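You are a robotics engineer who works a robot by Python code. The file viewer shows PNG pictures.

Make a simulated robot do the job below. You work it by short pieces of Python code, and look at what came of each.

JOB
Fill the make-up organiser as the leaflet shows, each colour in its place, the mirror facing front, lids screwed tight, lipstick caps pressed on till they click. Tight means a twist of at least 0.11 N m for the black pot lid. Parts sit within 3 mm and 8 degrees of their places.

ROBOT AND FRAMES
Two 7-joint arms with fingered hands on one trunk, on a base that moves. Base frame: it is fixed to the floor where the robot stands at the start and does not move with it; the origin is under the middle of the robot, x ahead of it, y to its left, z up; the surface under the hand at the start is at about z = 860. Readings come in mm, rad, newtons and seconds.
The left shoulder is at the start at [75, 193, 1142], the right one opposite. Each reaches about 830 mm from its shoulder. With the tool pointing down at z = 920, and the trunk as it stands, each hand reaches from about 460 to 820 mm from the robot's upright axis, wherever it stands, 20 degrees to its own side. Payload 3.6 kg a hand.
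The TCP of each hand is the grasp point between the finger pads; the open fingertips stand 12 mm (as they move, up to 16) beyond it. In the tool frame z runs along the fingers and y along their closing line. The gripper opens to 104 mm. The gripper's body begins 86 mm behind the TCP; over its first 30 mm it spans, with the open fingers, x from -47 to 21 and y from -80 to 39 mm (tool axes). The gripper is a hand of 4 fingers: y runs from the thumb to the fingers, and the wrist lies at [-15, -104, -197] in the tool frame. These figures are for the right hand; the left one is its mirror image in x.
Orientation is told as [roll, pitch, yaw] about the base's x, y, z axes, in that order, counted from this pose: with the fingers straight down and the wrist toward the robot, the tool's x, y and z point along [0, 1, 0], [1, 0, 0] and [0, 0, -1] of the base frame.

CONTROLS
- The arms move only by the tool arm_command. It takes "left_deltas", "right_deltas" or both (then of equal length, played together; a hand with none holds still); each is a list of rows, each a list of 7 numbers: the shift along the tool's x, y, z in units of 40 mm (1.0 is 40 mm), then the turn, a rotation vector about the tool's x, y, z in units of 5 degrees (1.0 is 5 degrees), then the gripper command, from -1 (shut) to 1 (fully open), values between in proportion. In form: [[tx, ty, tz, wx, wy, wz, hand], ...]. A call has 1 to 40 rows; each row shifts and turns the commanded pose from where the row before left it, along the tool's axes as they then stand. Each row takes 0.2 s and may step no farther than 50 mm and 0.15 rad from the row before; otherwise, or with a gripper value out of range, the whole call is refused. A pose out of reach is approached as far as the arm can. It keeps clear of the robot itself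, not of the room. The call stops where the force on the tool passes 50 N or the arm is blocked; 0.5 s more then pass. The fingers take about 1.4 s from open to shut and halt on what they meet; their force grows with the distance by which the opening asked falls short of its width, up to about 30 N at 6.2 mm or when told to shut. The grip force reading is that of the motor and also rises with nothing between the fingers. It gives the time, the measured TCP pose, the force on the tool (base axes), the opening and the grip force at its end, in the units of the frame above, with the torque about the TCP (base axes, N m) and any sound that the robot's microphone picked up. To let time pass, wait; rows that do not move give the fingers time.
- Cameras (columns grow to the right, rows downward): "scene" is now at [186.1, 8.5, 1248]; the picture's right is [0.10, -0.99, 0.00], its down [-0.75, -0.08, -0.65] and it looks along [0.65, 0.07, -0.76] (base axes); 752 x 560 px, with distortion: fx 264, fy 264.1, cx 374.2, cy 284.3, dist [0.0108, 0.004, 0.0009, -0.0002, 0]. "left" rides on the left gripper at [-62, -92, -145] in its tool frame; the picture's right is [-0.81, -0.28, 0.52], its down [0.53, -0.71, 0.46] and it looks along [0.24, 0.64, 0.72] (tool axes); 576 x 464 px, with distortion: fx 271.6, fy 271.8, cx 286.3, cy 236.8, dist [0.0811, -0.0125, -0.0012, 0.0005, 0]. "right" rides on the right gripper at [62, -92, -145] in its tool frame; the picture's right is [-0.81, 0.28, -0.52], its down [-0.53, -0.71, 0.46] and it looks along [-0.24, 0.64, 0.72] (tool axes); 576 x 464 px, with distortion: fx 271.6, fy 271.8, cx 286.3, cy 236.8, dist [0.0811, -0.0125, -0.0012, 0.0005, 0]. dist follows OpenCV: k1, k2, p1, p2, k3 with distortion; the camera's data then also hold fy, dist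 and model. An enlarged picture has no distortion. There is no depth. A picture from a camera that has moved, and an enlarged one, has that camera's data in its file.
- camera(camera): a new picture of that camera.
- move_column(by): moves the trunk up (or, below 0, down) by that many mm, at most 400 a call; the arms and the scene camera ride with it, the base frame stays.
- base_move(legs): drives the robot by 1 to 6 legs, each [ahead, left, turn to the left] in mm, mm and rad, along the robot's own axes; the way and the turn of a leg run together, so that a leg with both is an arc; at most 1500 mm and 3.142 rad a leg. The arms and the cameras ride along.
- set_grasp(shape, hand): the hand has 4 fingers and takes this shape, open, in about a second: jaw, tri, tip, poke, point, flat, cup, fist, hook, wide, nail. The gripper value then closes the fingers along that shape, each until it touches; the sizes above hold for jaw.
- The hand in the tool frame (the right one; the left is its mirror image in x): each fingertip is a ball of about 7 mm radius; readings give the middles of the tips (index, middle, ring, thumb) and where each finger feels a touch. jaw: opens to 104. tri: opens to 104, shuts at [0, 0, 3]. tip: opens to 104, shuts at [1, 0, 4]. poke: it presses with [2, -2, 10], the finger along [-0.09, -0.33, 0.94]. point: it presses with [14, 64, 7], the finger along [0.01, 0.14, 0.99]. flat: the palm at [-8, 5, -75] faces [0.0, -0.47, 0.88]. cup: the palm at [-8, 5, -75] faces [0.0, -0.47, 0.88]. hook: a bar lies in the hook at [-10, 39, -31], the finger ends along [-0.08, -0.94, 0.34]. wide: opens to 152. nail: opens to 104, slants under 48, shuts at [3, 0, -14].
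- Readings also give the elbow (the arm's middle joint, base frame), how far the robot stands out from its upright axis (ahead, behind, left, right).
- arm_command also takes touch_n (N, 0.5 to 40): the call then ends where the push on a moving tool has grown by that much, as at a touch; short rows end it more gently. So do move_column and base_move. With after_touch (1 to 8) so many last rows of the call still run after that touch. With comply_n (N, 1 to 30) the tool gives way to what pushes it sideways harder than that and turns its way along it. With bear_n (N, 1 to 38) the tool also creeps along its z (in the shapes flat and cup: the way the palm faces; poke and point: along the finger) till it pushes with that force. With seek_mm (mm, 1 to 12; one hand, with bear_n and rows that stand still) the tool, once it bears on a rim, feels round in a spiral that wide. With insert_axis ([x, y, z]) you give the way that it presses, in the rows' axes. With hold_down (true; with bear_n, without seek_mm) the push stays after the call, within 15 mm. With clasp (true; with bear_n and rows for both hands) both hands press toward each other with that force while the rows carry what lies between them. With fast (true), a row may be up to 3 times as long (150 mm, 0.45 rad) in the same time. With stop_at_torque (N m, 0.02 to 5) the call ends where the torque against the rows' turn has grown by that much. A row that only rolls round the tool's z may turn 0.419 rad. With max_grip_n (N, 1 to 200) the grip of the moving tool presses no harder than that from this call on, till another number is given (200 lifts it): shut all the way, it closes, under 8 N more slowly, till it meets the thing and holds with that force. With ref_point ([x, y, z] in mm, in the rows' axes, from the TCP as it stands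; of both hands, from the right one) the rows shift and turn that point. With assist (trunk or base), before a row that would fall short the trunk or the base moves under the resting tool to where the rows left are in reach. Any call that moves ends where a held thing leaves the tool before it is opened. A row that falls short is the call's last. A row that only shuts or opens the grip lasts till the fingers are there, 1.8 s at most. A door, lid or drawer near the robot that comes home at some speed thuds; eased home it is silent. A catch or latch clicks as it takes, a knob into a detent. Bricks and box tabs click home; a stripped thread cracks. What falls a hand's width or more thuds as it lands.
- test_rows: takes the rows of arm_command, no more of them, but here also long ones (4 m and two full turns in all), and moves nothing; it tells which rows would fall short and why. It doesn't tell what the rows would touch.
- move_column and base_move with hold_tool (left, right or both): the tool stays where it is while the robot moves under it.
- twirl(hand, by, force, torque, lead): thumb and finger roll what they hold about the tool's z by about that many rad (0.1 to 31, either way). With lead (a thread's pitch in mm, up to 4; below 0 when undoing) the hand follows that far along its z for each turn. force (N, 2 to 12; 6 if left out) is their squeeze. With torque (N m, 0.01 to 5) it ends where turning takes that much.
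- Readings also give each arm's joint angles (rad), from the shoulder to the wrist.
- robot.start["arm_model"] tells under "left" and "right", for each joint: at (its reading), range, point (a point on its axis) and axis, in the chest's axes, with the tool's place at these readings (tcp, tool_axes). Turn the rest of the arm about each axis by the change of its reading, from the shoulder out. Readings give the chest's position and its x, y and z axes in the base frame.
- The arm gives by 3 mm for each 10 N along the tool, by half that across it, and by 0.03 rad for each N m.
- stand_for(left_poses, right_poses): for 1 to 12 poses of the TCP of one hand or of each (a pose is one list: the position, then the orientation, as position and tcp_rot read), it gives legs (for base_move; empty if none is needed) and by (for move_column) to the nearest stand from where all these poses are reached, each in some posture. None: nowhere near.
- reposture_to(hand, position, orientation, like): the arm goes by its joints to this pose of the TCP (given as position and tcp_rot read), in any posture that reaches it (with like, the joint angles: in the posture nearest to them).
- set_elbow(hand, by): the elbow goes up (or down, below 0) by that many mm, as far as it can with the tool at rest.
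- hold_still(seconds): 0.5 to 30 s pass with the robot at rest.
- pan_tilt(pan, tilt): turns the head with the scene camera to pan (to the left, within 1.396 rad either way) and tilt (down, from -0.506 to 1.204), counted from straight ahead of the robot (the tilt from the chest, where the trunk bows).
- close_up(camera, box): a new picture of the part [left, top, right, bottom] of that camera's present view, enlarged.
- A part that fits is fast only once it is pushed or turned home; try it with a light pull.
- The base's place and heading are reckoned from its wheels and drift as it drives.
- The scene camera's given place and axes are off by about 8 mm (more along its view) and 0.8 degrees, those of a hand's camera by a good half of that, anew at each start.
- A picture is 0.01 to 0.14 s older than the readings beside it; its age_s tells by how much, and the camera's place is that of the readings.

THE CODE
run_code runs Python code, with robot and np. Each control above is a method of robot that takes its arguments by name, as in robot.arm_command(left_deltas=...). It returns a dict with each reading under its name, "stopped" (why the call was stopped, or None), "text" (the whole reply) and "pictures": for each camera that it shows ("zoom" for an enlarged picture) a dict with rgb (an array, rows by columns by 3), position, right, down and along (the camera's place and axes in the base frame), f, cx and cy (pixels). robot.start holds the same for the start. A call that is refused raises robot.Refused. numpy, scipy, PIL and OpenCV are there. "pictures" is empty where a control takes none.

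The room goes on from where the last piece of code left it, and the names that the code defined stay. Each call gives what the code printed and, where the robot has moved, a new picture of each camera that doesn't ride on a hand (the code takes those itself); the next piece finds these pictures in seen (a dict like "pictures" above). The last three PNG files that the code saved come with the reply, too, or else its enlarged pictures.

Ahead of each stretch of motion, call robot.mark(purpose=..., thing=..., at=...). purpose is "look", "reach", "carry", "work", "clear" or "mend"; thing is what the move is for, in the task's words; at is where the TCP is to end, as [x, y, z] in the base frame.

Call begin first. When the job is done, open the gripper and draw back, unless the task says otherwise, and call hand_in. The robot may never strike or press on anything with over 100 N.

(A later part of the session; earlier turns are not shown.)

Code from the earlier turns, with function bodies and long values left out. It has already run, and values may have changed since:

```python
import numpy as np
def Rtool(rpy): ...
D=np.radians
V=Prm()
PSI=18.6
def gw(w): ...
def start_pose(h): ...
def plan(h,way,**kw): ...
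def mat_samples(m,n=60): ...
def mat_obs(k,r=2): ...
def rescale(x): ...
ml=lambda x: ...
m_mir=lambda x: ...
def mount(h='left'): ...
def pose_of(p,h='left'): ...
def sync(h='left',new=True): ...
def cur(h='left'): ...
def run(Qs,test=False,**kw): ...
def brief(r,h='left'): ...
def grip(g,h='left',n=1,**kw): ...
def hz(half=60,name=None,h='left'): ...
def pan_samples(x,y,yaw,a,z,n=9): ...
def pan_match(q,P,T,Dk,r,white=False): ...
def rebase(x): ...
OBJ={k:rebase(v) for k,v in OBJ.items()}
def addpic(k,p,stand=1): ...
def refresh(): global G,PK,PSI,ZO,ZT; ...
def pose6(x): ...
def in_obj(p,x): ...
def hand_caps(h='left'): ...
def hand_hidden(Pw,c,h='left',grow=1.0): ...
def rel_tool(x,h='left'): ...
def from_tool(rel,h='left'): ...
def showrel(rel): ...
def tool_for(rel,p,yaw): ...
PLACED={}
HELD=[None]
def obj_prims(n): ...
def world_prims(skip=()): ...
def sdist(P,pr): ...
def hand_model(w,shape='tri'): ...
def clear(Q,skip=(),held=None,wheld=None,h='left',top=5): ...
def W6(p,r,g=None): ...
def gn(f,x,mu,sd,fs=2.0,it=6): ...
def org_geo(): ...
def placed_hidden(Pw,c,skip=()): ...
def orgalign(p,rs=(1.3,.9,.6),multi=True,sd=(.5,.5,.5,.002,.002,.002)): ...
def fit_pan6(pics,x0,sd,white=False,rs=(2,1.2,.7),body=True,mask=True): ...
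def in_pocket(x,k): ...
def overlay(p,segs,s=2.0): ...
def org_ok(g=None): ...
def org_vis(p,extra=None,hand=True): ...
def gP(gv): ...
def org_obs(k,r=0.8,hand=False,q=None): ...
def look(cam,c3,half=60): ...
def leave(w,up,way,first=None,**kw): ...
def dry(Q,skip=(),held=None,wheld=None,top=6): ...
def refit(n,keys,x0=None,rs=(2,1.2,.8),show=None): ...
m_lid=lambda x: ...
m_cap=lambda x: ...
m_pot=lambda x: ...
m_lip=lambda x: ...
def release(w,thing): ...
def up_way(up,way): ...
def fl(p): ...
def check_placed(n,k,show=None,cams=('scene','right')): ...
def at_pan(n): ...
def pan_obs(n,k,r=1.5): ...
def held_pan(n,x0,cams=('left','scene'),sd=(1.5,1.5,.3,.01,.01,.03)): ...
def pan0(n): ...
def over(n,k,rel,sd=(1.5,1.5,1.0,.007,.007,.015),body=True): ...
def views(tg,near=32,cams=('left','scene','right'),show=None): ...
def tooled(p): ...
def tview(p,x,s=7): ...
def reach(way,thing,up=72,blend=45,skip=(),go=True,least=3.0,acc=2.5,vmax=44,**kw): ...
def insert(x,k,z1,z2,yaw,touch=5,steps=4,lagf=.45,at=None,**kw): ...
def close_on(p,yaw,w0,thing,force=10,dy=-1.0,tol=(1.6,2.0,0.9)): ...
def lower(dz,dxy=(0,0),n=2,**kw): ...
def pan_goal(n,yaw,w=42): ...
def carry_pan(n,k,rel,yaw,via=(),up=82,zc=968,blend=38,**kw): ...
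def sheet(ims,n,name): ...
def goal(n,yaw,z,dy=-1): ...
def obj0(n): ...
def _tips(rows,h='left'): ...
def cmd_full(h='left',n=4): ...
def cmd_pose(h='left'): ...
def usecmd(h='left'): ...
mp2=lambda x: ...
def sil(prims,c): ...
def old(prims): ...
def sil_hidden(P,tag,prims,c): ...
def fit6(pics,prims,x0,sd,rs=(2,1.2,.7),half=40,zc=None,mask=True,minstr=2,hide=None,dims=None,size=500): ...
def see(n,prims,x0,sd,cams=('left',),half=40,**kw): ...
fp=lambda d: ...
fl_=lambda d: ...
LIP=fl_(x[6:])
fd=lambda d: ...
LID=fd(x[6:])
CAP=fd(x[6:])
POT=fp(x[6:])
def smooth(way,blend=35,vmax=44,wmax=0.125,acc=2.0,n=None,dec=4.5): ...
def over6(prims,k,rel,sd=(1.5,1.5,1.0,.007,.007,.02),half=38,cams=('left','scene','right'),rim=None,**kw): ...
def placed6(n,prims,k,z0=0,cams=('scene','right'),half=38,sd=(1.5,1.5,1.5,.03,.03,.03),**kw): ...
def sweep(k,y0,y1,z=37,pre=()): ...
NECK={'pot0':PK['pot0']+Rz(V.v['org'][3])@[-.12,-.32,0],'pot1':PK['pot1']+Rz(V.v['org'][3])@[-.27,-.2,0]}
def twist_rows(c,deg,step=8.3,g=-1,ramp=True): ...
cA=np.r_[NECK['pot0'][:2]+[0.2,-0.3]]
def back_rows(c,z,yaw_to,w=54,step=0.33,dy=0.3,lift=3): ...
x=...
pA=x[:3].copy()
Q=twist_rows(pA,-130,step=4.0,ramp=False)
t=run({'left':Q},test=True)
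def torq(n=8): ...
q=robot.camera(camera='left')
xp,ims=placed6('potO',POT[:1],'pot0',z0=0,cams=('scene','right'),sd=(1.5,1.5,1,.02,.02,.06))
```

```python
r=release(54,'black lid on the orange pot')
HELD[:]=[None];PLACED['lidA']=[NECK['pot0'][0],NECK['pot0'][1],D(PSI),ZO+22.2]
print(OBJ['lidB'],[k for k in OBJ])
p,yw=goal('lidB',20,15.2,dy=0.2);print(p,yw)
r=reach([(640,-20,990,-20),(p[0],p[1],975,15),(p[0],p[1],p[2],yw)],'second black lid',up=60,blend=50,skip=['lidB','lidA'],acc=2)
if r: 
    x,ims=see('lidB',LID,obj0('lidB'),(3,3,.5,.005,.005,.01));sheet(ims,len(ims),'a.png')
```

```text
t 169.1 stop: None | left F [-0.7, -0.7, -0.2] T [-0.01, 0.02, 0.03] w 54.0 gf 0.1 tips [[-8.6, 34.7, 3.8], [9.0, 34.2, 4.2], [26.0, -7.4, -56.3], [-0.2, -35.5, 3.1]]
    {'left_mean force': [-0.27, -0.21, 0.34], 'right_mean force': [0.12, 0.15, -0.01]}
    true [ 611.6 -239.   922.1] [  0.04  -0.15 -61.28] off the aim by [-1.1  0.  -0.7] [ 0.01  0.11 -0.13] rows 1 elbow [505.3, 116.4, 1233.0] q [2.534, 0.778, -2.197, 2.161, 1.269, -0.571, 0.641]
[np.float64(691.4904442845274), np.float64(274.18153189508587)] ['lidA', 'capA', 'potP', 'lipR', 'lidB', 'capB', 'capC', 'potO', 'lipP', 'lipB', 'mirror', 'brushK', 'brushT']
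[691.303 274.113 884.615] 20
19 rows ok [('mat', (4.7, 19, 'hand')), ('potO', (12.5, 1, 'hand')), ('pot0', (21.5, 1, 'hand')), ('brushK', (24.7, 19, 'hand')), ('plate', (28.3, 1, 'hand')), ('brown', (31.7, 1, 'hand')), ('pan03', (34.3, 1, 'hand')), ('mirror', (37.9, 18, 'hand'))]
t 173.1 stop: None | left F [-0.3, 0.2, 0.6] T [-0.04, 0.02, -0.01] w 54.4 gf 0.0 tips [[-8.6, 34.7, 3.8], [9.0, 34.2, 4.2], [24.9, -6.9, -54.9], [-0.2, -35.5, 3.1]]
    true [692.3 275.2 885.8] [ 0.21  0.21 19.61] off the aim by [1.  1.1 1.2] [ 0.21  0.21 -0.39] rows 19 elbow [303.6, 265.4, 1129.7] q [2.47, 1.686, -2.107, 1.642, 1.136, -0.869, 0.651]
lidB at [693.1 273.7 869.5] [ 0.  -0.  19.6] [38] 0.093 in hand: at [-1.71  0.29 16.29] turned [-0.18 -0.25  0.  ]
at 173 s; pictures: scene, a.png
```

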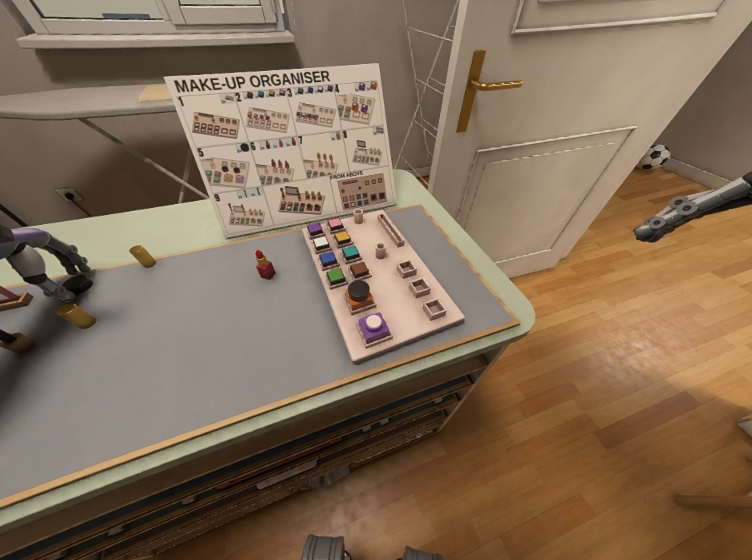

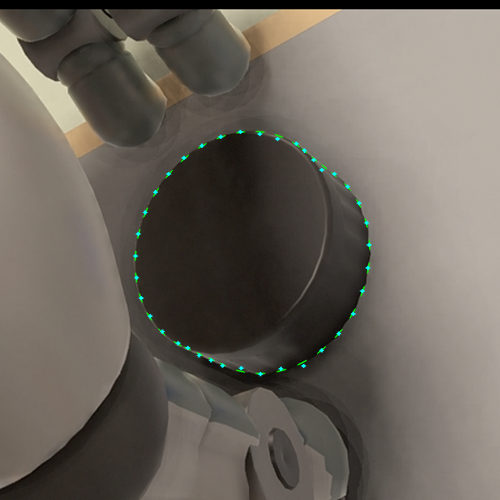

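```python
xB=x.copy()
xa,i1=placed6('lidA',LID,'pot0',z0=22.2)
xo,i2=placed6('potO',POT[:1],'pot0',z0=0,sd=(1.5,1.5,1,.02,.02,.06))
xq,i3=placed6('potP',POT,'pot1',z0=0,sd=(1.5,1.5,.5,.01,.01,.06));print(xq,NECK['pot1'],V.v['org'])
r=close_on([xB[0]-0.15,xB[1]+0.45,884.8],20,54,'second black lid',force=10,dy=0.2,tol=(0.7,1.2,0.8))
HELD[:]=['lidB']
x,ims=see('lidB',LID,xB,(1.5,1.5,.5,.01,.01,.01));relB=rel_tool(x)
sheet(i1+i2+i3+ims,4,'a.png')
```

```text
scene [ 0.2  0.1 -0.  -0.   0.   0.1] 381 0.018
   right [ 0.1  0.1 -0.  -0.  -0.2  0.1] 383 0.045
[35, 34] 0.08 in hand: at [-457.83 -249.02  -22.63] turned [ 0.04 -1.04 -0.76]
against pot0 : X,Y,Z [ 0.04  0.06 22.32] tilt [ 0.25 -0.83] yaw -0.05
   scene [ 0.2  0.1 -0.  -0.  -0.   0.1] 384 0.017
   right [ 0.1  0.1 -0.  -0.  -0.2  0. ] 390 0.047
[15, 14] 0.064 in hand: at [-457.84 -248.78   -0.21] turned [-0.28 -0.53 -2.17]
against pot0 : X,Y,Z [-0.12 -0.02 -0.1 ] tilt [-0.08 -0.32] yaw -1.45
   scene [ 0.2  0.1 -0.1  0.  -0.   0. ] 375 0.018
   right [ 0.1  0.2 -0.  -0.  -0.3  0.1] 389 0.053
[87, 77] 0.068 in hand: at [-456.81 -313.67   -0.1 ] turned [-0.29 -0.06 -0.81]
against pot1 : X,Y,Z [-0.27 -0.23  0.02] tilt [-0.09  0.15] yaw -0.09
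[ 550.102 -260.407  885.38    -0.002    0.003    0.328] [ 550.113 -260.438  885.358] [ 687.107 -264.805  885.358    3.471]
t 174.8 stop: None | left F [-0.1, 0.2, -0.6] T [0.02, 0.0, 0.0] w 26.3 gf 9.7 tips [[-9.3, 20.3, 4.5], [8.4, 19.9, 4.5], [25.1, -7.2, -57.9], [0.8, -23.8, 2.8]]
    {'left_touch': [[-7.8, 14.6, 4.8], [6.7, 14.4, 4.0], None, [-0.4, -19.1, 3.8]]}
    true [692.3 273.1 884. ] [-0.02 -0.3  20.13] off the aim by [-0.4 -0.9 -0.8] [-0.02 -0.3   0.13] rows 2 elbow [307.6, 265.6, 1125.4] q [2.468, 1.689, -2.108, 1.653, 1.119, -0.864, 0.677]
lidB at [691.1 272.8 869.2] [-0.1 -0.1 19.6] [18] 0.063 in hand: at [ 0.06 -1.37 14.71] turned [-0.07  0.18 -0.52]
at 175 s; pictures: scene, a.png
```

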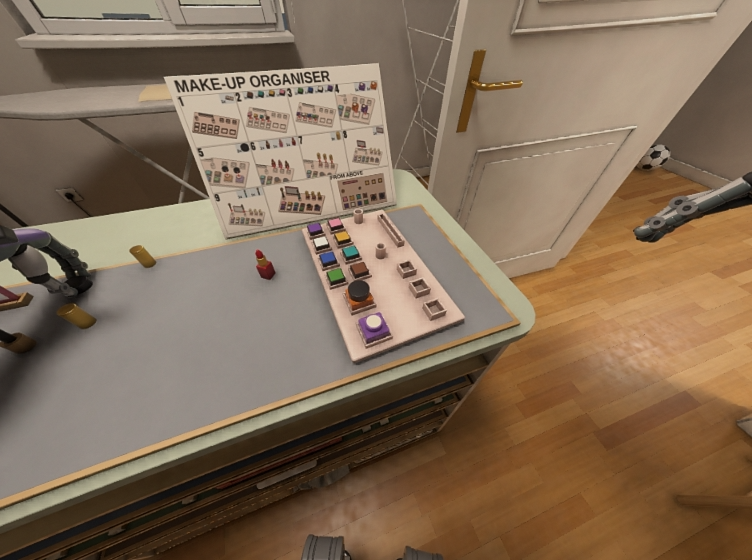

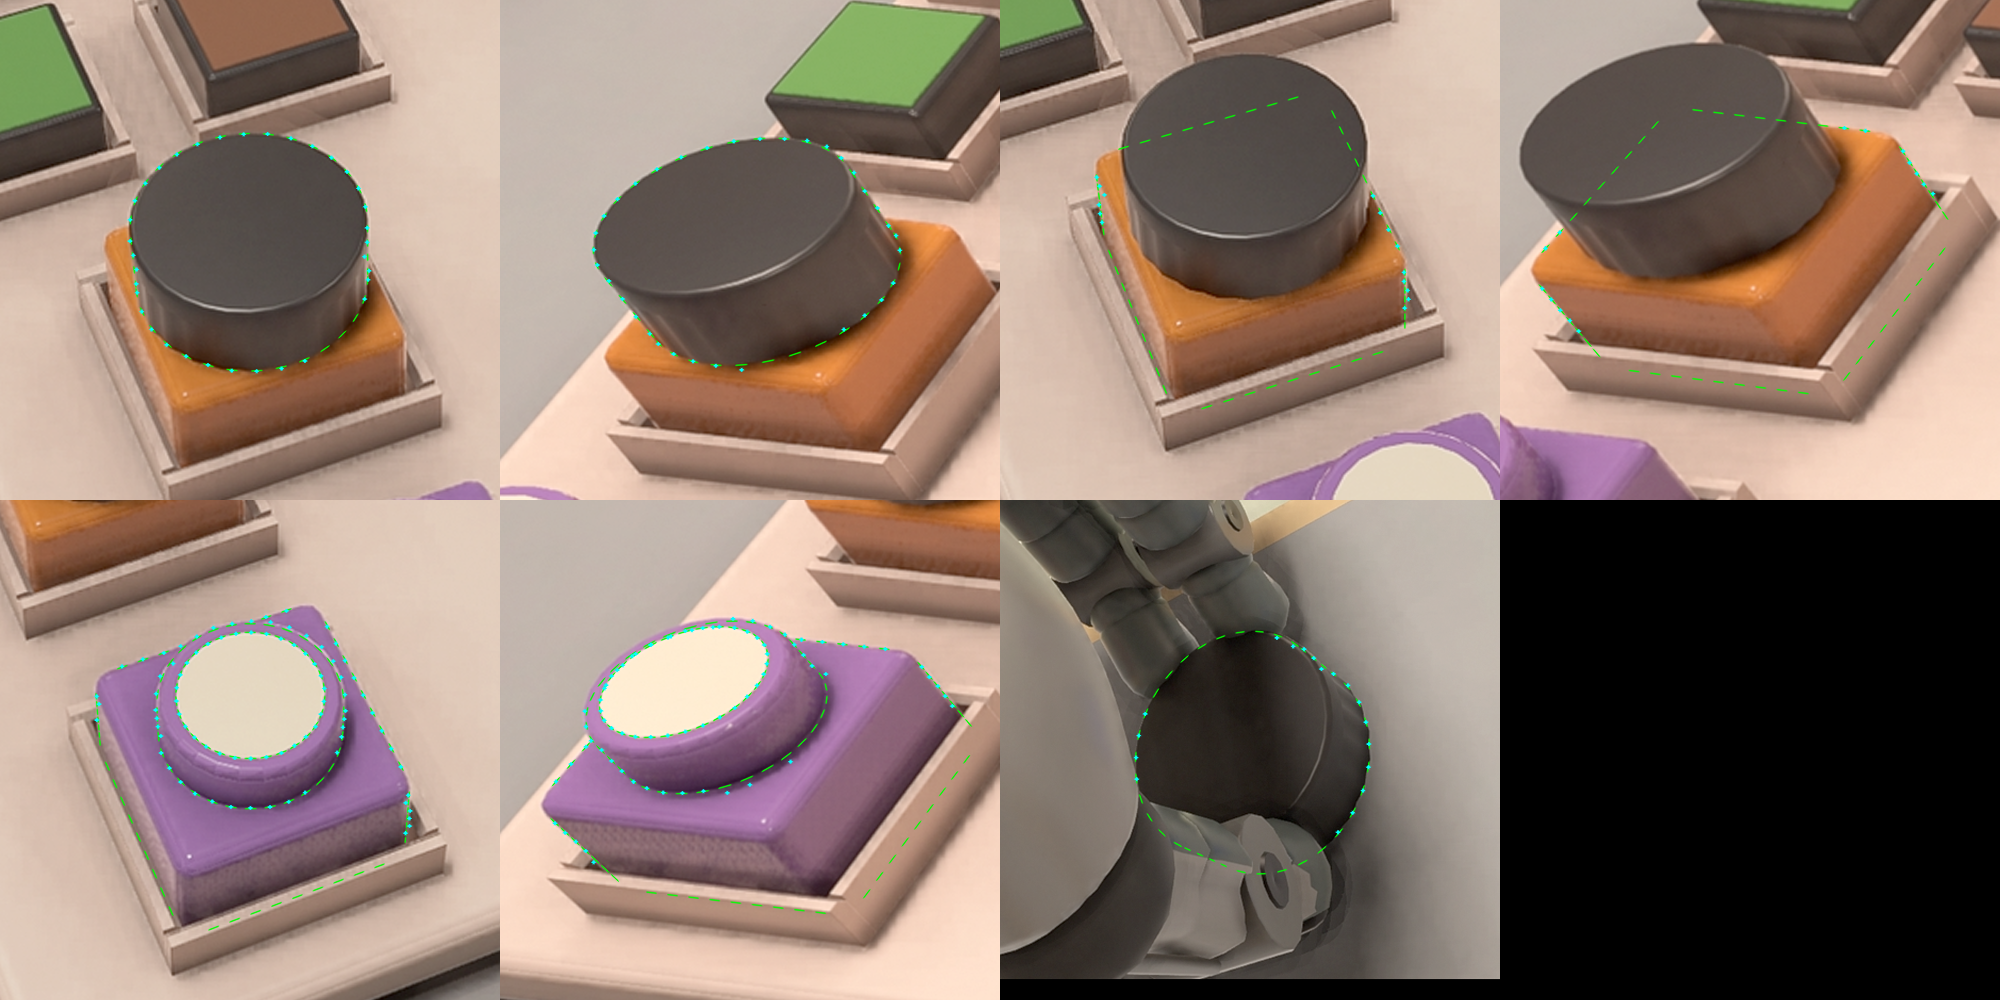

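```python
for y0 in (60,50,40):
    usecmd();pa,ra=tool_for(relB,NECK['pot1']+[0,0,36],y0)
    Q1=plan('left',up_way(70,[(620,20,985,35),(pa[0],pa[1],985,y0),(pa[0],pa[1],pa[2],y0)]),blend=50,acc=2)
    Q2=np.array([np.r_[pa[:2],pa[2]-10,0,0,D(a),-1] for a in np.linspace(y0,-240,19)])
    print(y0,len(Q1),str(run({'left':np.vstack([Q1,Q2])[:40]},test=True))[:400])
sync(new=False)
```

```text
60 19 ok
50 19 ok
40 19 ok
at 175 s; pictures: scene
```

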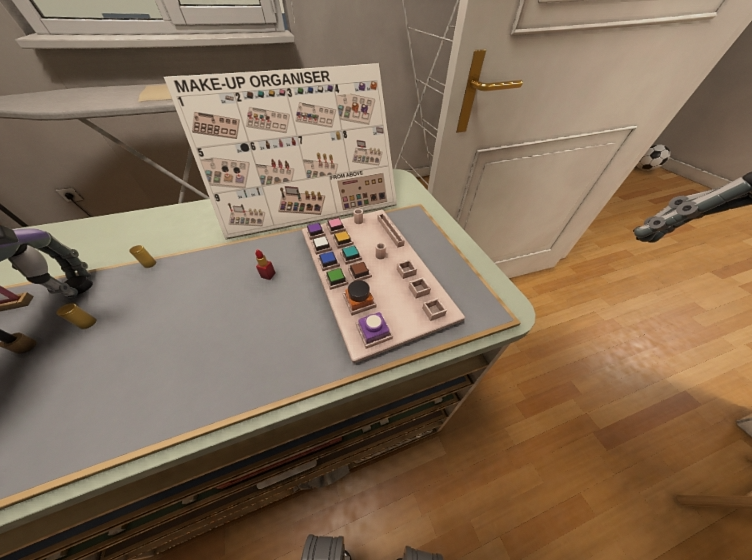

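```python
y0=50;pa,ra=tool_for(relB,NECK['pot1']+[0,0,37],y0)
r=reach([(620,20,985,35),(pa[0],pa[1],985,y0),(pa[0],pa[1],pa[2],y0,None,tuple(ra[:2]))],'second black lid',up=70,blend=50,skip=['lidB'],acc=2,held=(18,1,15))
if r:
    x,ims=over6(LID,'pot1',relB);sheet(ims,3,'a.png')
```

```text
19 rows ok [('mat', (1.4, 1, 'hand')), ('potP', (7.2, 19, 'hand')), ('brushK', (25.3, 1, 'hand')), ('pot1', (27.8, 19, 'hand')), ('lidA', (28.4, 19, 'hand')), ('potO', (31.5, 19, 'hand')), ('pot0', (36.6, 19, 'hand')), ('plate', (36.7, 19, 'hand'))]
t 178.9 stop: None | left F [0.5, 0.6, 0.5] T [0.0, -0.03, -0.03] w 26.8 gf 10.0 tips [[-9.9, 19.3, 4.5], [8.2, 19.8, 2.7], [25.1, -4.0, -65.4], [0.8, -23.8, 2.8]]
    {'left_touch': [[-7.2, 14.8, 3.9], [7.0, 14.7, 3.1], None, [0.2, -19.1, 4.2]]}
    true [ 550.9 -259.5  934.4] [ 0.01 -0.05 49.79] off the aim by [-0.1 -0.1 -2.7] [-0.06  0.14 -0.21] rows 19 elbow [549.4, -78.9, 1255.2] q [2.489, 0.131, -1.957, 2.059, 1.611, -1.735, 2.868]
   left [-0.1  0.4 -1.   1.6 -1.1 -0.6] (133, 129) 0.015
   scene [ 0.   0.  -0.   0.  -0.  -0.1] 56 0.035
   right [ 0.2  0.1 -0.1 -0.  -0.3  0.1] 363 0.055
[19, 21, 15] 0.114 in hand: at [-0.31 -1.92 13.86] turned [ 0.39 -0.12 -0.52]
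against pot1 : X,Y,Z [ 0.13  0.45 35.18] tilt [ 0.4  -0.16] yaw 30.38
at 179 s; pictures: scene, a.png
```

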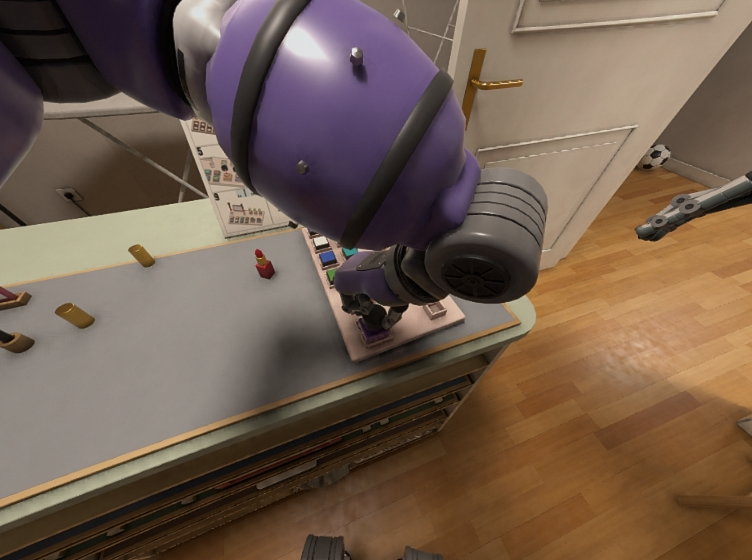

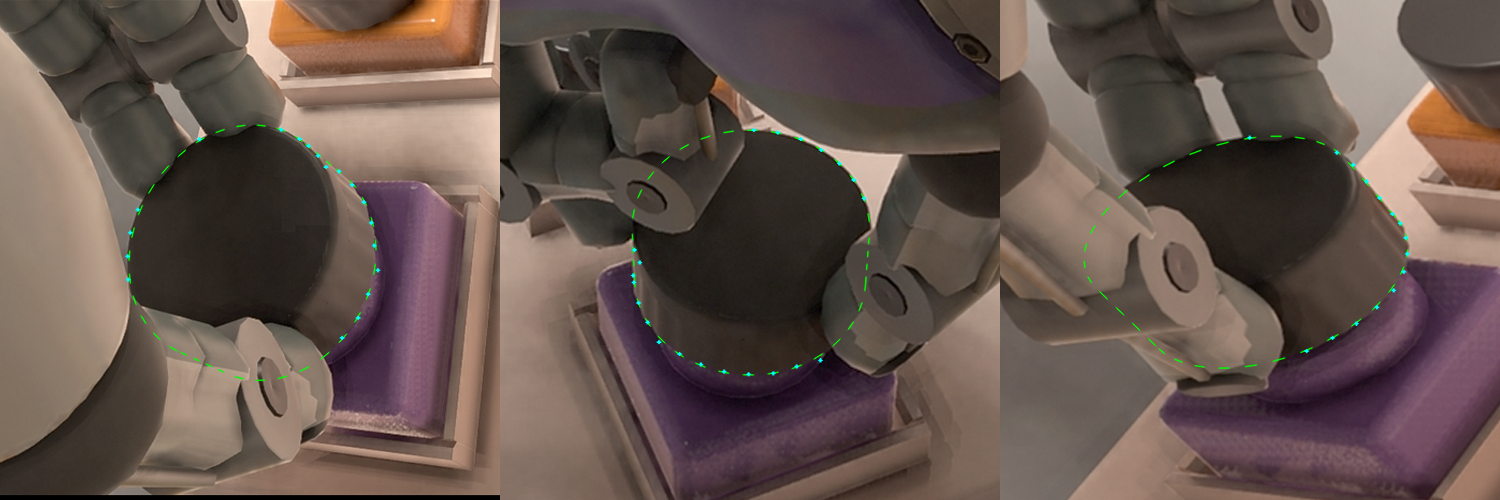

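```python
robot.mark(purpose='carry',thing='second black lid onto the purple pot',at=fl(np.r_[NECK['pot1'][:2],ZO+41]))
r,x2=insert(x,'pot1',33.2,24.5,x[5]*180/np.pi,touch=3,steps=4,lagf=.4,at=NECK['pot1'],comply_n=2)
x,ims=over6(LID,'pot1',rel_tool(x2));sheet(ims,3,'a.png');relB=rel_tool(x)
```

```text
t 180.4 stop: stopped in row 4 (left hand): the force on the tool changed by as much as was asked; the commanded pose now lies on the row's line, as far along as the tool got | left F [0.2, 0.7, 1.3] T [-0.04, 0.03, -0.01] w 26.9 gf 10.4 tips [[-9.9, 19.3, 4.5], [8.2, 19.8, 2.7], [25.1, -4.0, -65.4], [0.8, -23.8, 2.8]]
    {'left_touch': [[-7.0, 14.7, 4.6], [7.2, 15.7, 3.3], None, [-0.1, -18.6, 4.0]], 'stopped in row 4 (left hand)': "the force on the tool changed by as much as was asked; the commanded pose now lies on the row's line, as far along as the tool got"}
    true [ 550.7 -259.6  928. ] [-0.54 -0.02 49.84] off the aim by [-0.2 -1.2  4.3] [-0.15 -0.14  0.05] rows 4 elbow [549.6, -82.0, 1250.3] q [2.471, 0.133, -1.972, 2.072, 1.583, -1.721, 2.89]
against pot1 : X,Y,Z [ 0.37  0.6  28.76] tilt [-0.15 -0.14] yaw 30.43
lag [-0.2  0.1 -2.9] -> [ 0.2 -0.4  1.4]
   left [ 0.4  0.3  1.  -1.3 -0.2 -0.2] (116, 113) 0.022
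   scene [ 0.1  0.   0.1 -0.1  0.1 -0.2] 31 0.023
   right [ 0.2  0.1 -0.1 -0.1 -0.2  0.2] 365 0.056
[18, 19, 15] 0.093 in hand: at [ 0.19 -0.79 16.13] turned [ 0.58 -0.28 -0.51]
against pot1 : X,Y,Z [-0.35 -0.4  26.49] tilt [ 0.04 -0.31] yaw 30.44
at 180 s; pictures: scene, a.png
```

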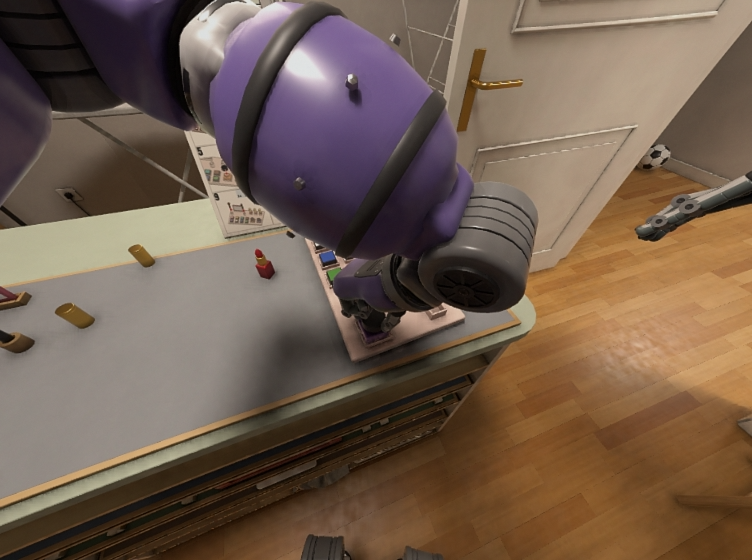

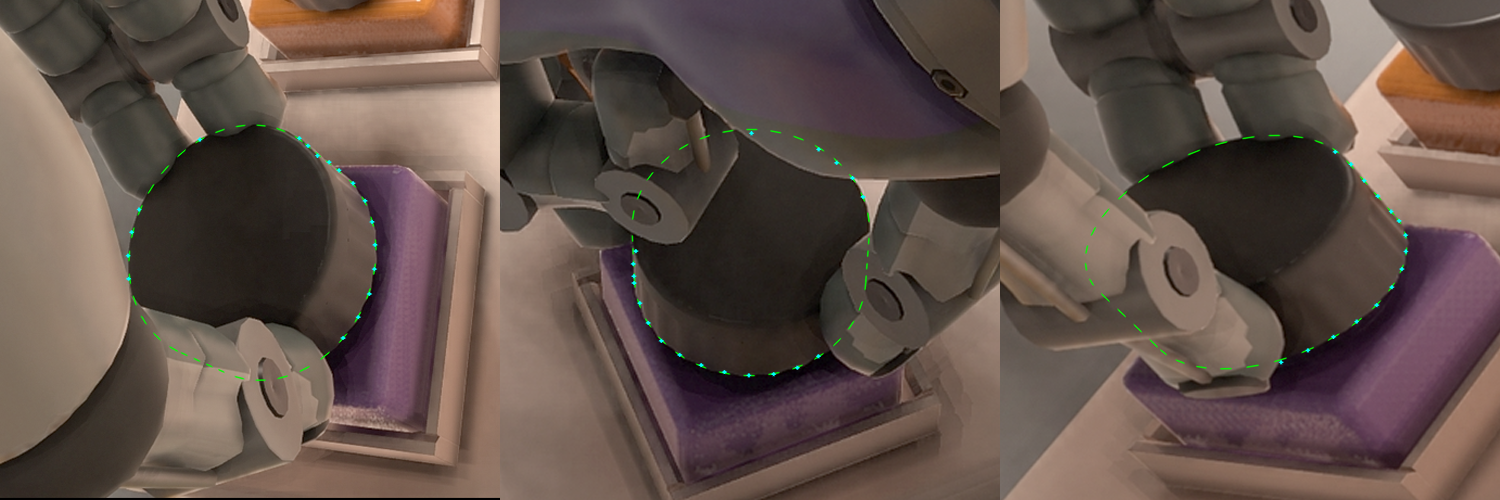

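```python
s=start_pose('left');c=s[:3]+Rtool(s[3:6])@[0,-1.3,0]
Q=twist_rows(c,-280,step=8.4);t=run({'left':Q},test=True);print(len(Q),t,clear(Q,skip=['lidB','potP'],top=3))
if t=='ok':
    robot.mark(purpose='work',thing='black lid on the purple pot',at=fl(Q[-1,:3]))
    r=run({'left':Q},bear_n=3,comply_n=2,stop_at_torque=0.13,max_grip_n=12)
    x,ims=placed6('lidB',LID,'pot1',z0=24.3,cams=('left','scene','right'));HELD[:]=['lidB'];sheet(ims,3,'a.png')
```

```text
35 ok [('lidA', (20.4, 11, 'hand')), ('pot1', (23.2, 35, 'hand')), ('potO', (27.0, 11, 'hand'))]
t 187.9 stop: None | left F [1.8, 0.4, 2.2] T [-0.03, -0.03, 0.05] w 24.9 gf 11.4 tips [[-9.9, 19.3, 4.5], [8.8, 18.9, 2.7], [25.1, -4.0, -65.4], [0.8, -23.8, 2.8]]
    {'left_touch': [[-7.4, 15.8, 4.4], [7.4, 13.5, 3.0], None, [0.0, -19.7, 4.0]]}
    true [ 548.1 -259.9  926. ] [  -0.29    0.13 -230.03] off the aim by [-0.9 -0.2 -2. ] [0.24 0.15 0.13] rows 35 elbow [569.0, -64.1, 1157.0] q [2.149, 0.197, -1.71, 1.585, 2.035, -1.941, -2.409]
   left [-0.4  0.   0.1 -0.  -0.9  0.3] (13, 13) 0.031
   scene [ 0.   0.2 -0.2  0.1 -0.1  0.1] 141 0.025
   right [ 0.2  0.2 -0.1  0.2 -0.2  0. ] 325 0.063
[15, 0, 20] 0.116 in hand: at [ 0.35 -2.33 15.39] turned [   0.56    0.43 -111.11]
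against pot1 : X,Y,Z [ 0.91  0.9  25.24] tilt [0.54 0.11] yaw -0.03
at 188 s; pictures: scene, a.png
```

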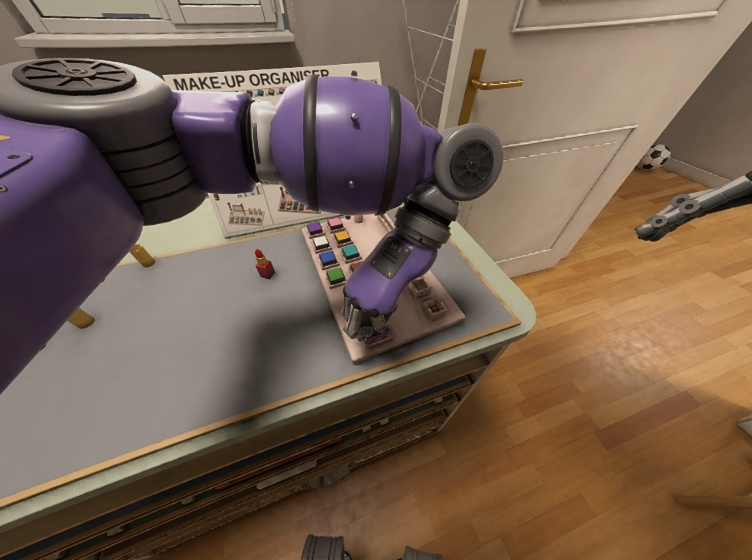

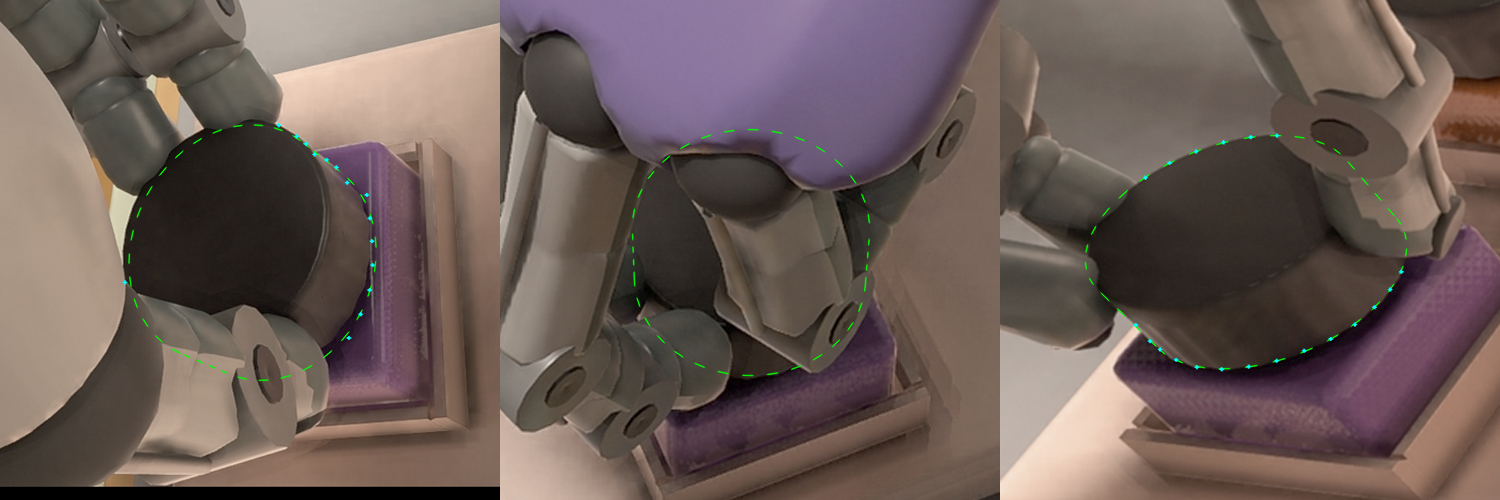

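```python
cB=NECK['pot1'][:2].copy()
Q=back_rows(cB,923.8,45,w=51,lift=3)
t=run({'left':Q},test=True);c=clear(Q,skip=['lidB'],top=4);print(t,c)
if t=='ok' and c[0][1][0]>4:
    robot.mark(purpose='reach',thing='black lid on the purple pot (new grip for the next turn)',at=fl(Q[-1,:3]))
    r=run({'left':Q})
    x,ims=placed6('lidB',LID,'pot1',z0=24.3,cams=('left','scene','right'))
    sheet(ims,3,'a.png')
```

```text
ok [('potP', (-1.7, 1, 'hand')), ('lidA', (4.6, 17, 'hand')), ('potO', (11.2, 17, 'hand')), ('pot1', (19.2, 18, 'hand'))]
at 188 s; pictures: scene
```

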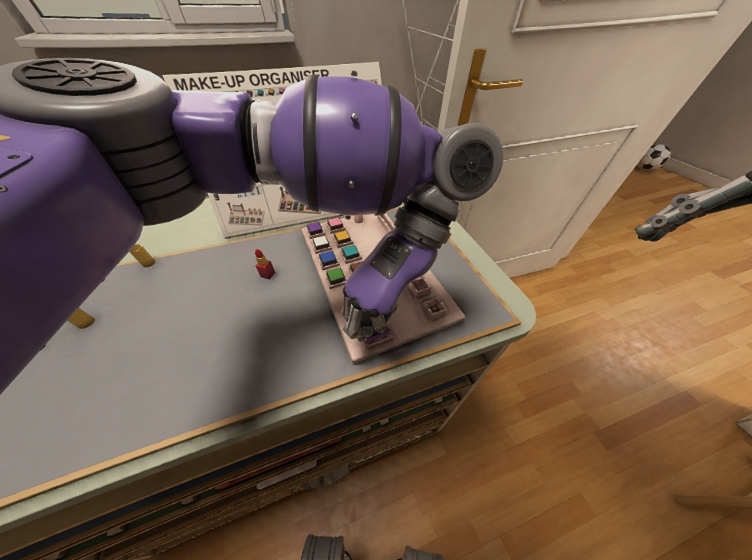

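```python
sync(new=False)
Q=back_rows(cB,923.8,45,w=47,lift=4,step=0.3)
t=run({'left':Q},test=True);c=clear(Q,skip=['lidB','potP'],top=4);print(t,c)
if t=='ok' and c[0][1][0]>4:
    robot.mark(purpose='reach',thing='black lid on the purple pot (new grip for the next turn)',at=fl(Q[-1,:3]))
    r=run({'left':Q})
    x,ims=placed6('lidB',LID,'pot1',z0=24.3,cams=('left','scene','right'))
    sheet(ims,3,'a.png')
```

```text
ok [('lidA', (6.2, 19, 'hand')), ('potO', (12.6, 20, 'hand')), ('pot1', (19.1, 20, 'hand')), ('pot0', (21.4, 20, 'hand'))]
t 193.2 stop: None | left F [0.3, 0.3, 0.6] T [0.01, 0.0, 0.0] w 47.6 gf 0.0 tips [[-9.3, 31.3, 3.3], [9.5, 30.1, 4.1], [24.7, -7.1, -55.2], [0.2, -31.1, 3.3]]
    true [ 549.3 -261.   923.2] [-0.03 -0.14 44.78] off the aim by [-0.6 -0.3 -0.6] [-0.03 -0.14 -0.22] rows 20 elbow [560.3, -67.7, 1216.6] q [2.344, 0.178, -1.881, 2.094, 1.461, -1.838, 2.824]
   left [ 0.3 -0.3  0.4  0.3  0.  -0.1] (118, 108) 0.02
   scene [ 0.   0.  -0.   0.1 -0.  -0. ] 11 0.457
   right [ 0.2  0.2 -0.1 -0.1 -0.3  0.1] 362 0.056
[31, 23, 25] 0.067 in hand: at [-0.09  0.73 13.55] turned [  0.53  -0.35 -25.88]
against pot1 : X,Y,Z [-0.01 -0.19 24.29] tilt [ 0.56 -0.49] yaw 0.01
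at 193 s; pictures: scene, a.png
```

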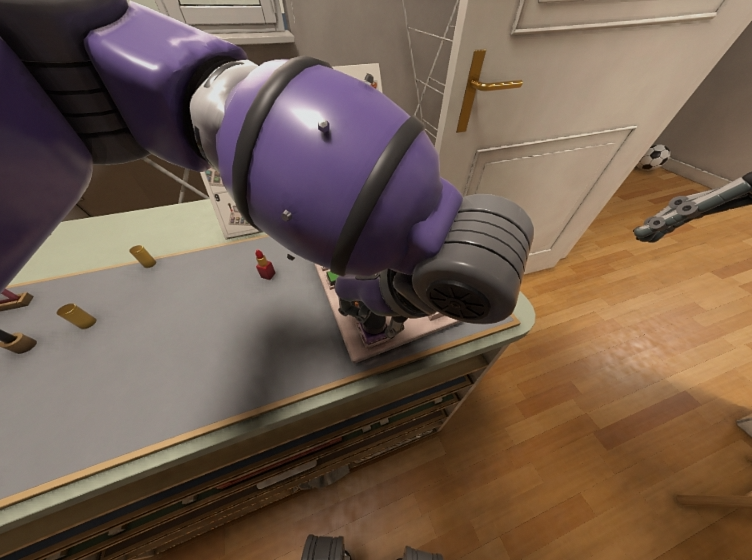

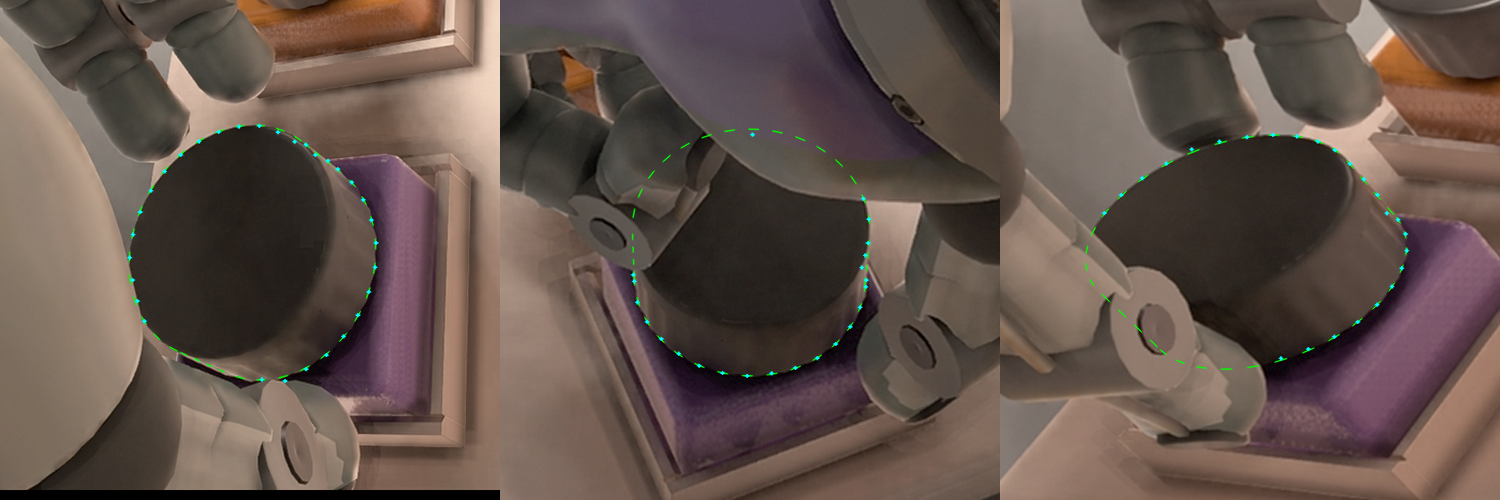

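```python
robot.mark(purpose='work',thing='black lid on the purple pot',at=fl(cur()[0]))
r=grip(-1,max_grip_n=18)
s=start_pose('left');c=s[:3]+Rtool(s[3:6])@[-0.1,0.4,0]
Q=twist_rows(c,-232,step=8.4);t=run({'left':Q},test=True);print(len(Q),t)
if t=='ok':
    r=run({'left':Q},bear_n=3,comply_n=2,stop_at_torque=0.13)
    if not r['stopped']:
        s=start_pose('left');c=s[:3]+Rtool(s[3:6])@[-0.1,0.4,0]
        Q=twist_rows(c,-54,step=3.6,ramp=False);t=run({'left':Q},test=True);print(len(Q),t)
        if t=='ok': r=run({'left':Q},bear_n=3,stop_at_torque=0.155)
    print(r['text'][:300])
```

```text
t 194.7 stop: None | left F [0.1, 1.1, 0.3] T [0.0, 0.01, 0.02] w 28.2 gf 18.0 tips [[-8.8, 20.9, 3.6], [9.1, 20.7, 3.6], [24.6, -7.2, -60.1], [-0.3, -23.9, 2.7]]
    {'left_mean force': [0.13, -0.25, 0.03], 'left_touch': [[-7.2, 16.4, 3.2], [6.4, 15.8, 3.7], None, [-1.5, -18.1, 2.3]], 'right_mean force': [0.01, -0.09, 0.13]}
    true [ 549.  -260.8  923.3] [-0.02 -0.15 44.82] off the aim by [-0.3  0.2  0.1] [ 0.01 -0.01  0.04] rows 1 elbow [560.3, -67.7, 1216.6] q [2.344, 0.176, -1.881, 2.094, 1.463, -1.838, 2.824]
29 ok
t 200.9 stop: None | left F [-0.4, -0.6, 2.0] T [-0.01, 0.0, 0.03] w 27.1 gf 17.7 tips [[-8.8, 20.9, 3.6], [10.4, 18.3, 5.0], [25.7, -3.2, -65.8], [-1.2, -22.0, 3.0]]
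    {'left_touch': [[-8.5, 17.0, 4.0], [7.4, 17.0, 4.6], None, [-0.5, -17.1, 3.2]]}
    true [ 549.7 -260.4  920.1] [   0.42   -0.38 -186.88] off the aim by [-0.1  0.3 -3.2] [ 0.44 -0.23  0.29] rows 29 elbow [566.2, -11.5, 1151.1] q [2.121, 0.361, -1.707, 1.559, 2.22, -1.658, -1.911]
15 ok
t 204.3 stop: stopped in row 9 (left hand): the torque grew by the amount asked; the commanded pose is now the measured one | left F [0.1, -0.6, 2.8] T [0.01, -0.04, 0.11] w 28.2 gf 18.4 tips [[-8.8, 20.9, 3.6], [9.0, 19.9, 2.4], [25.7, -3.2, -65.8], [-1.2, -22.0, 3.0]]
    {'left_touch': [[-7.3, 17.2, 4.0], [7.8, 15.6, 2.6], None, [-1.0, -17.9, 2.6]], 'stopped in row 9 (left hand)': 'the torque grew by the amount asked; the commanded pose is now the measured one'}
    true [ 550.  -260.5  922.3] [   0.68   -0.54 -214.3 ] off the aim by [0.6 0.2 2.2] [ 0.25 -0.16 26.59] rows 15 elbow [569.7, -47.3, 1148.6] q [2.108, 0.239, -1.688, 1.524, 2.105, -1.876, -2.239]
t: 204.3
left_position: [550.1, -261.9, 922.0]
left_tcp_rot: [0.011, -0.01, 2.543]
left_wrist_force: [0.1, -0.6, 2.8]
left_torque: [0.01, -0.04, 0.11]
left_grip_width: 28.2
left_grasp_force: 18.4
left_shape: tri
left_fingertips: [[-8.8, 20.9, 3.6], [9.0, 19.9, 2.4], [25.7, -3.2, -65.8], [-1.2, -22.0
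at 204 s; pictures: scene
```

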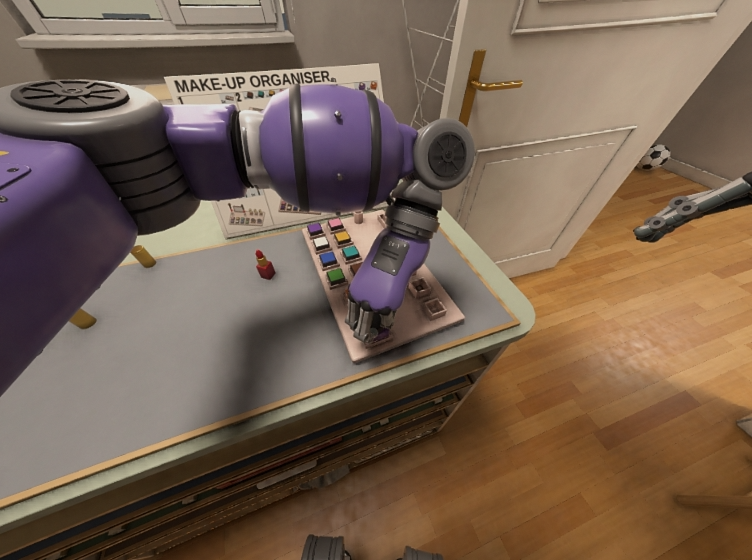

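```python
def torq(n=4):
    T=np.array([robot.hold_still(seconds=0.5)['left_torque'] for i in range(n)]);print('torque z',T[:,2],'mean',T.mean(0).round(3));return T
T=torq(3)
```

```text
torque z [0.16 0.16 0.18] mean [-0.033 -0.033  0.167]
at 206 s; pictures: scene
```

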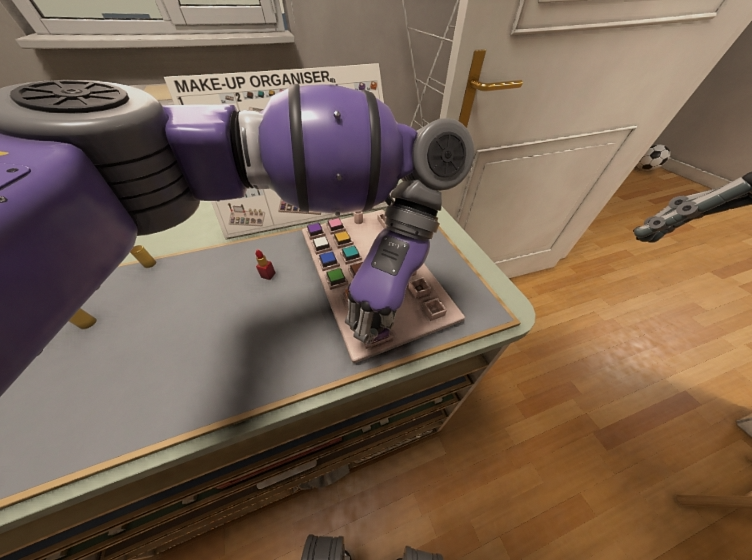

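```python
r=release(46,'black lid on the purple pot')
HELD[:]=[None];PLACED['lidB']=[NECK['pot1'][0],NECK['pot1'][1],D(PSI),ZO+22.2]
print(LIP,CAP)
p,yw=goal('lipR',-112,30.5,dy=-0.5);print(p,yw)
r=reach([(p[0]-15,p[1]-20,990,yw-8,gw(42)),(p[0],p[1],965,yw),(p[0],p[1],p[2],yw)],'red lipstick',up=55,blend=40,skip=['lidB'],acc=2)
if r: 
    x,ims=see('lipR',LIP,obj0('lipR'),(3,3,.5,.005,.005,.06),half=48);sheet(ims,len(ims),'a.png')
```

```text
t 207.3 stop: None | left F [-0.7, -0.1, 0.3] T [-0.02, -0.01, -0.03] w 46.5 gf 0.0 tips [[-6.7, 29.7, 3.6], [8.8, 30.2, 4.6], [25.6, -6.9, -55.3], [-0.4, -31.3, 2.8]]
    {'left_mean force': [-0.41, -0.12, 0.83], 'right_mean force': [0.08, -0.06, 0.01]}
    true [ 550.6 -261.5  920.3] [   0.57   -0.45 -214.37] off the aim by [ 0.5 -1.1 -2.1] [-0.11  0.09 -0.07] rows 1 elbow [565.1, -48.6, 1147.2] q [2.107, 0.239, -1.688, 1.522, 2.103, -1.878, -2.241]
[('b', np.float64(10.412858174041201), np.float64(10.412858174041201), 0, np.float64(32.00567342359604), np.float64(1.571502456324295), 'tbs'), ('c', np.float64(7.913141841121401), 0, np.float64(32.00567342359604), np.float64(50.00024481153247), 0.8, 'sj'), ('c', np.float64(6.167040363474757), 0, np.float64(50.00024481153247), np.float64(57.99999996042417), 0, 's')] [('c', np.float64(11.057053646630392), 0, 0, np.float64(40.60374077180025), np.float64(0.22721874498438172), 'tbs')]
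[699.036 -64.231 899.915] -112.26459626767067
20 rows ok [('potP', (7.0, 1, 'hand')), ('lipR', (9.8, 19, 'hand')), ('pot1', (18.5, 1, 'hand')), ('mat', (20.0, 20, 'hand')), ('potO', (24.4, 1, 'hand')), ('lidA', (26.8, 1, 'hand')), ('plate', (27.2, 1, 'hand')), ('pot0', (28.1, 1, 'hand'))]
t 211.7 stop: None | left F [0.3, 0.1, -0.7] T [0.0, -0.01, 0.01] w 42.8 gf 0.0 tips [[-7.8, 28.7, 3.0], [7.5, 27.5, 4.2], [25.6, -6.9, -55.3], [0.2, -29.8, 2.6]]
    true [697.8 -65.5 902.9] [   0.06   -0.13 -112.41] off the aim by [-1.3 -1.2  3. ] [ 0.06 -0.13 -0.15] rows 20 elbow [496.3, 154.3, 1157.5] q [2.185, 0.937, -1.887, 1.351, 2.346, -1.292, -1.566]
lipR at [698.1 -64.7 869.9] [  -0.1   -0.  -112.2] [61] 0.089 in hand: at [-0.04 -0.93 32.98] turned [-0.18  0.09  0.2 ]
at 212 s; pictures: scene, a.png
```

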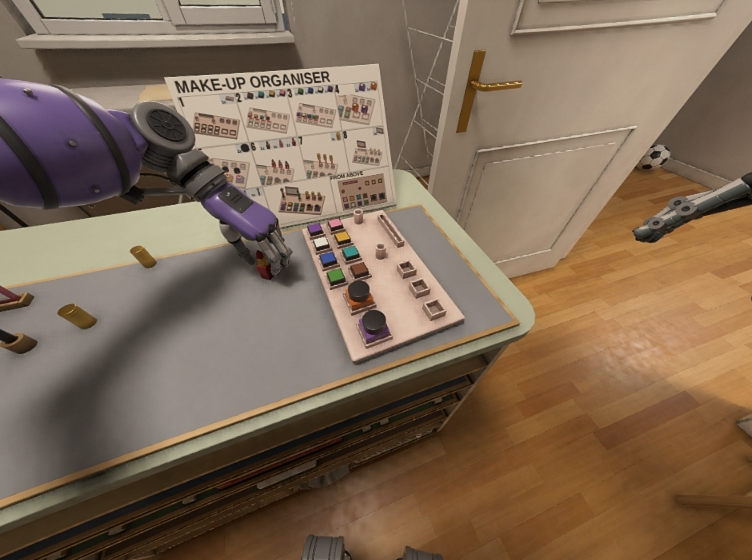

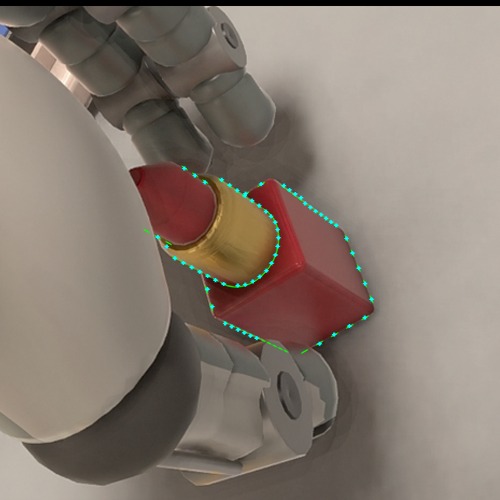

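```python
xL=x.copy()
xa,i1=placed6('lidB',LID,'pot1',z0=22.2)
xq,i3=placed6('potP',POT[:1],'pot1',z0=0,sd=(1.5,1.5,.5,.01,.01,.06))
r=close_on([xL[0],xL[1],900.9],-112.2,42,'red lipstick',force=8,dy=-0.8,tol=(0.9,1.2,0.8))
HELD[:]=['lipR']
x,ims=see('lipR',LIP,xL,(1.5,1.5,.5,.02,.02,.04),half=48);rel=rel_tool(x)
sheet(i1+i3+ims,3,'a.png')
```

```text
scene [ 0.2  0.   0.  -0.  -0.  -0. ] 388 0.02
   right [ 0.2  0.1 -0.1  0.  -0.3  0. ] 382 0.052
[36, 33] 0.069 in hand: at [-62.16 236.94  -4.35] turned [  0.37  -0.6  131.26]
against pot1 : X,Y,Z [-0.03  0.1  22.37] tilt [ 0.23 -0.56] yaw -0.03
   scene [ 0.2  0.   0.  -0.  -0.  -0.1] 377 0.02
   right [ 0.2  0.1 -0.1 -0.  -0.3  0. ] 387 0.05
[15, 14] 0.113 in hand: at [-62.26 236.9   18.01] turned [  0.12  -0.04 130.24]
against pot1 : X,Y,Z [0.03 0.06 0.  ] tilt [-0.02 -0.  ] yaw -1.06
t 213.3 stop: None | left F [-0.1, -0.6, 0.7] T [-0.01, 0.04, 0.0] w 17.9 gf 8.0 tips [[-7.7, 13.8, 3.1], [8.7, 13.9, 3.9], [24.8, -7.1, -57.0], [0.3, -18.4, 2.6]]
    {'left_touch': [[-8.4, 9.0, 4.6], [8.1, 8.7, 4.6], None, [0.5, -12.5, 3.9]]}
    true [698.2 -65.  899.5] [   0.03   -0.07 -112.37] off the aim by [ 0.4  0.5 -1.4] [ 0.03 -0.07 -0.17] rows 2 elbow [500.5, 152.3, 1159.2] q [2.18, 0.939, -1.885, 1.356, 2.344, -1.285, -1.567]
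lipR at [699.  -63.9 870.1] [  -1.    -0.6 -112.8] [40] 0.105 in hand: at [ 0.38 -1.32 29.5 ] turned [-1.08 -0.54 -0.41]
at 213 s; pictures: scene, a.png
```

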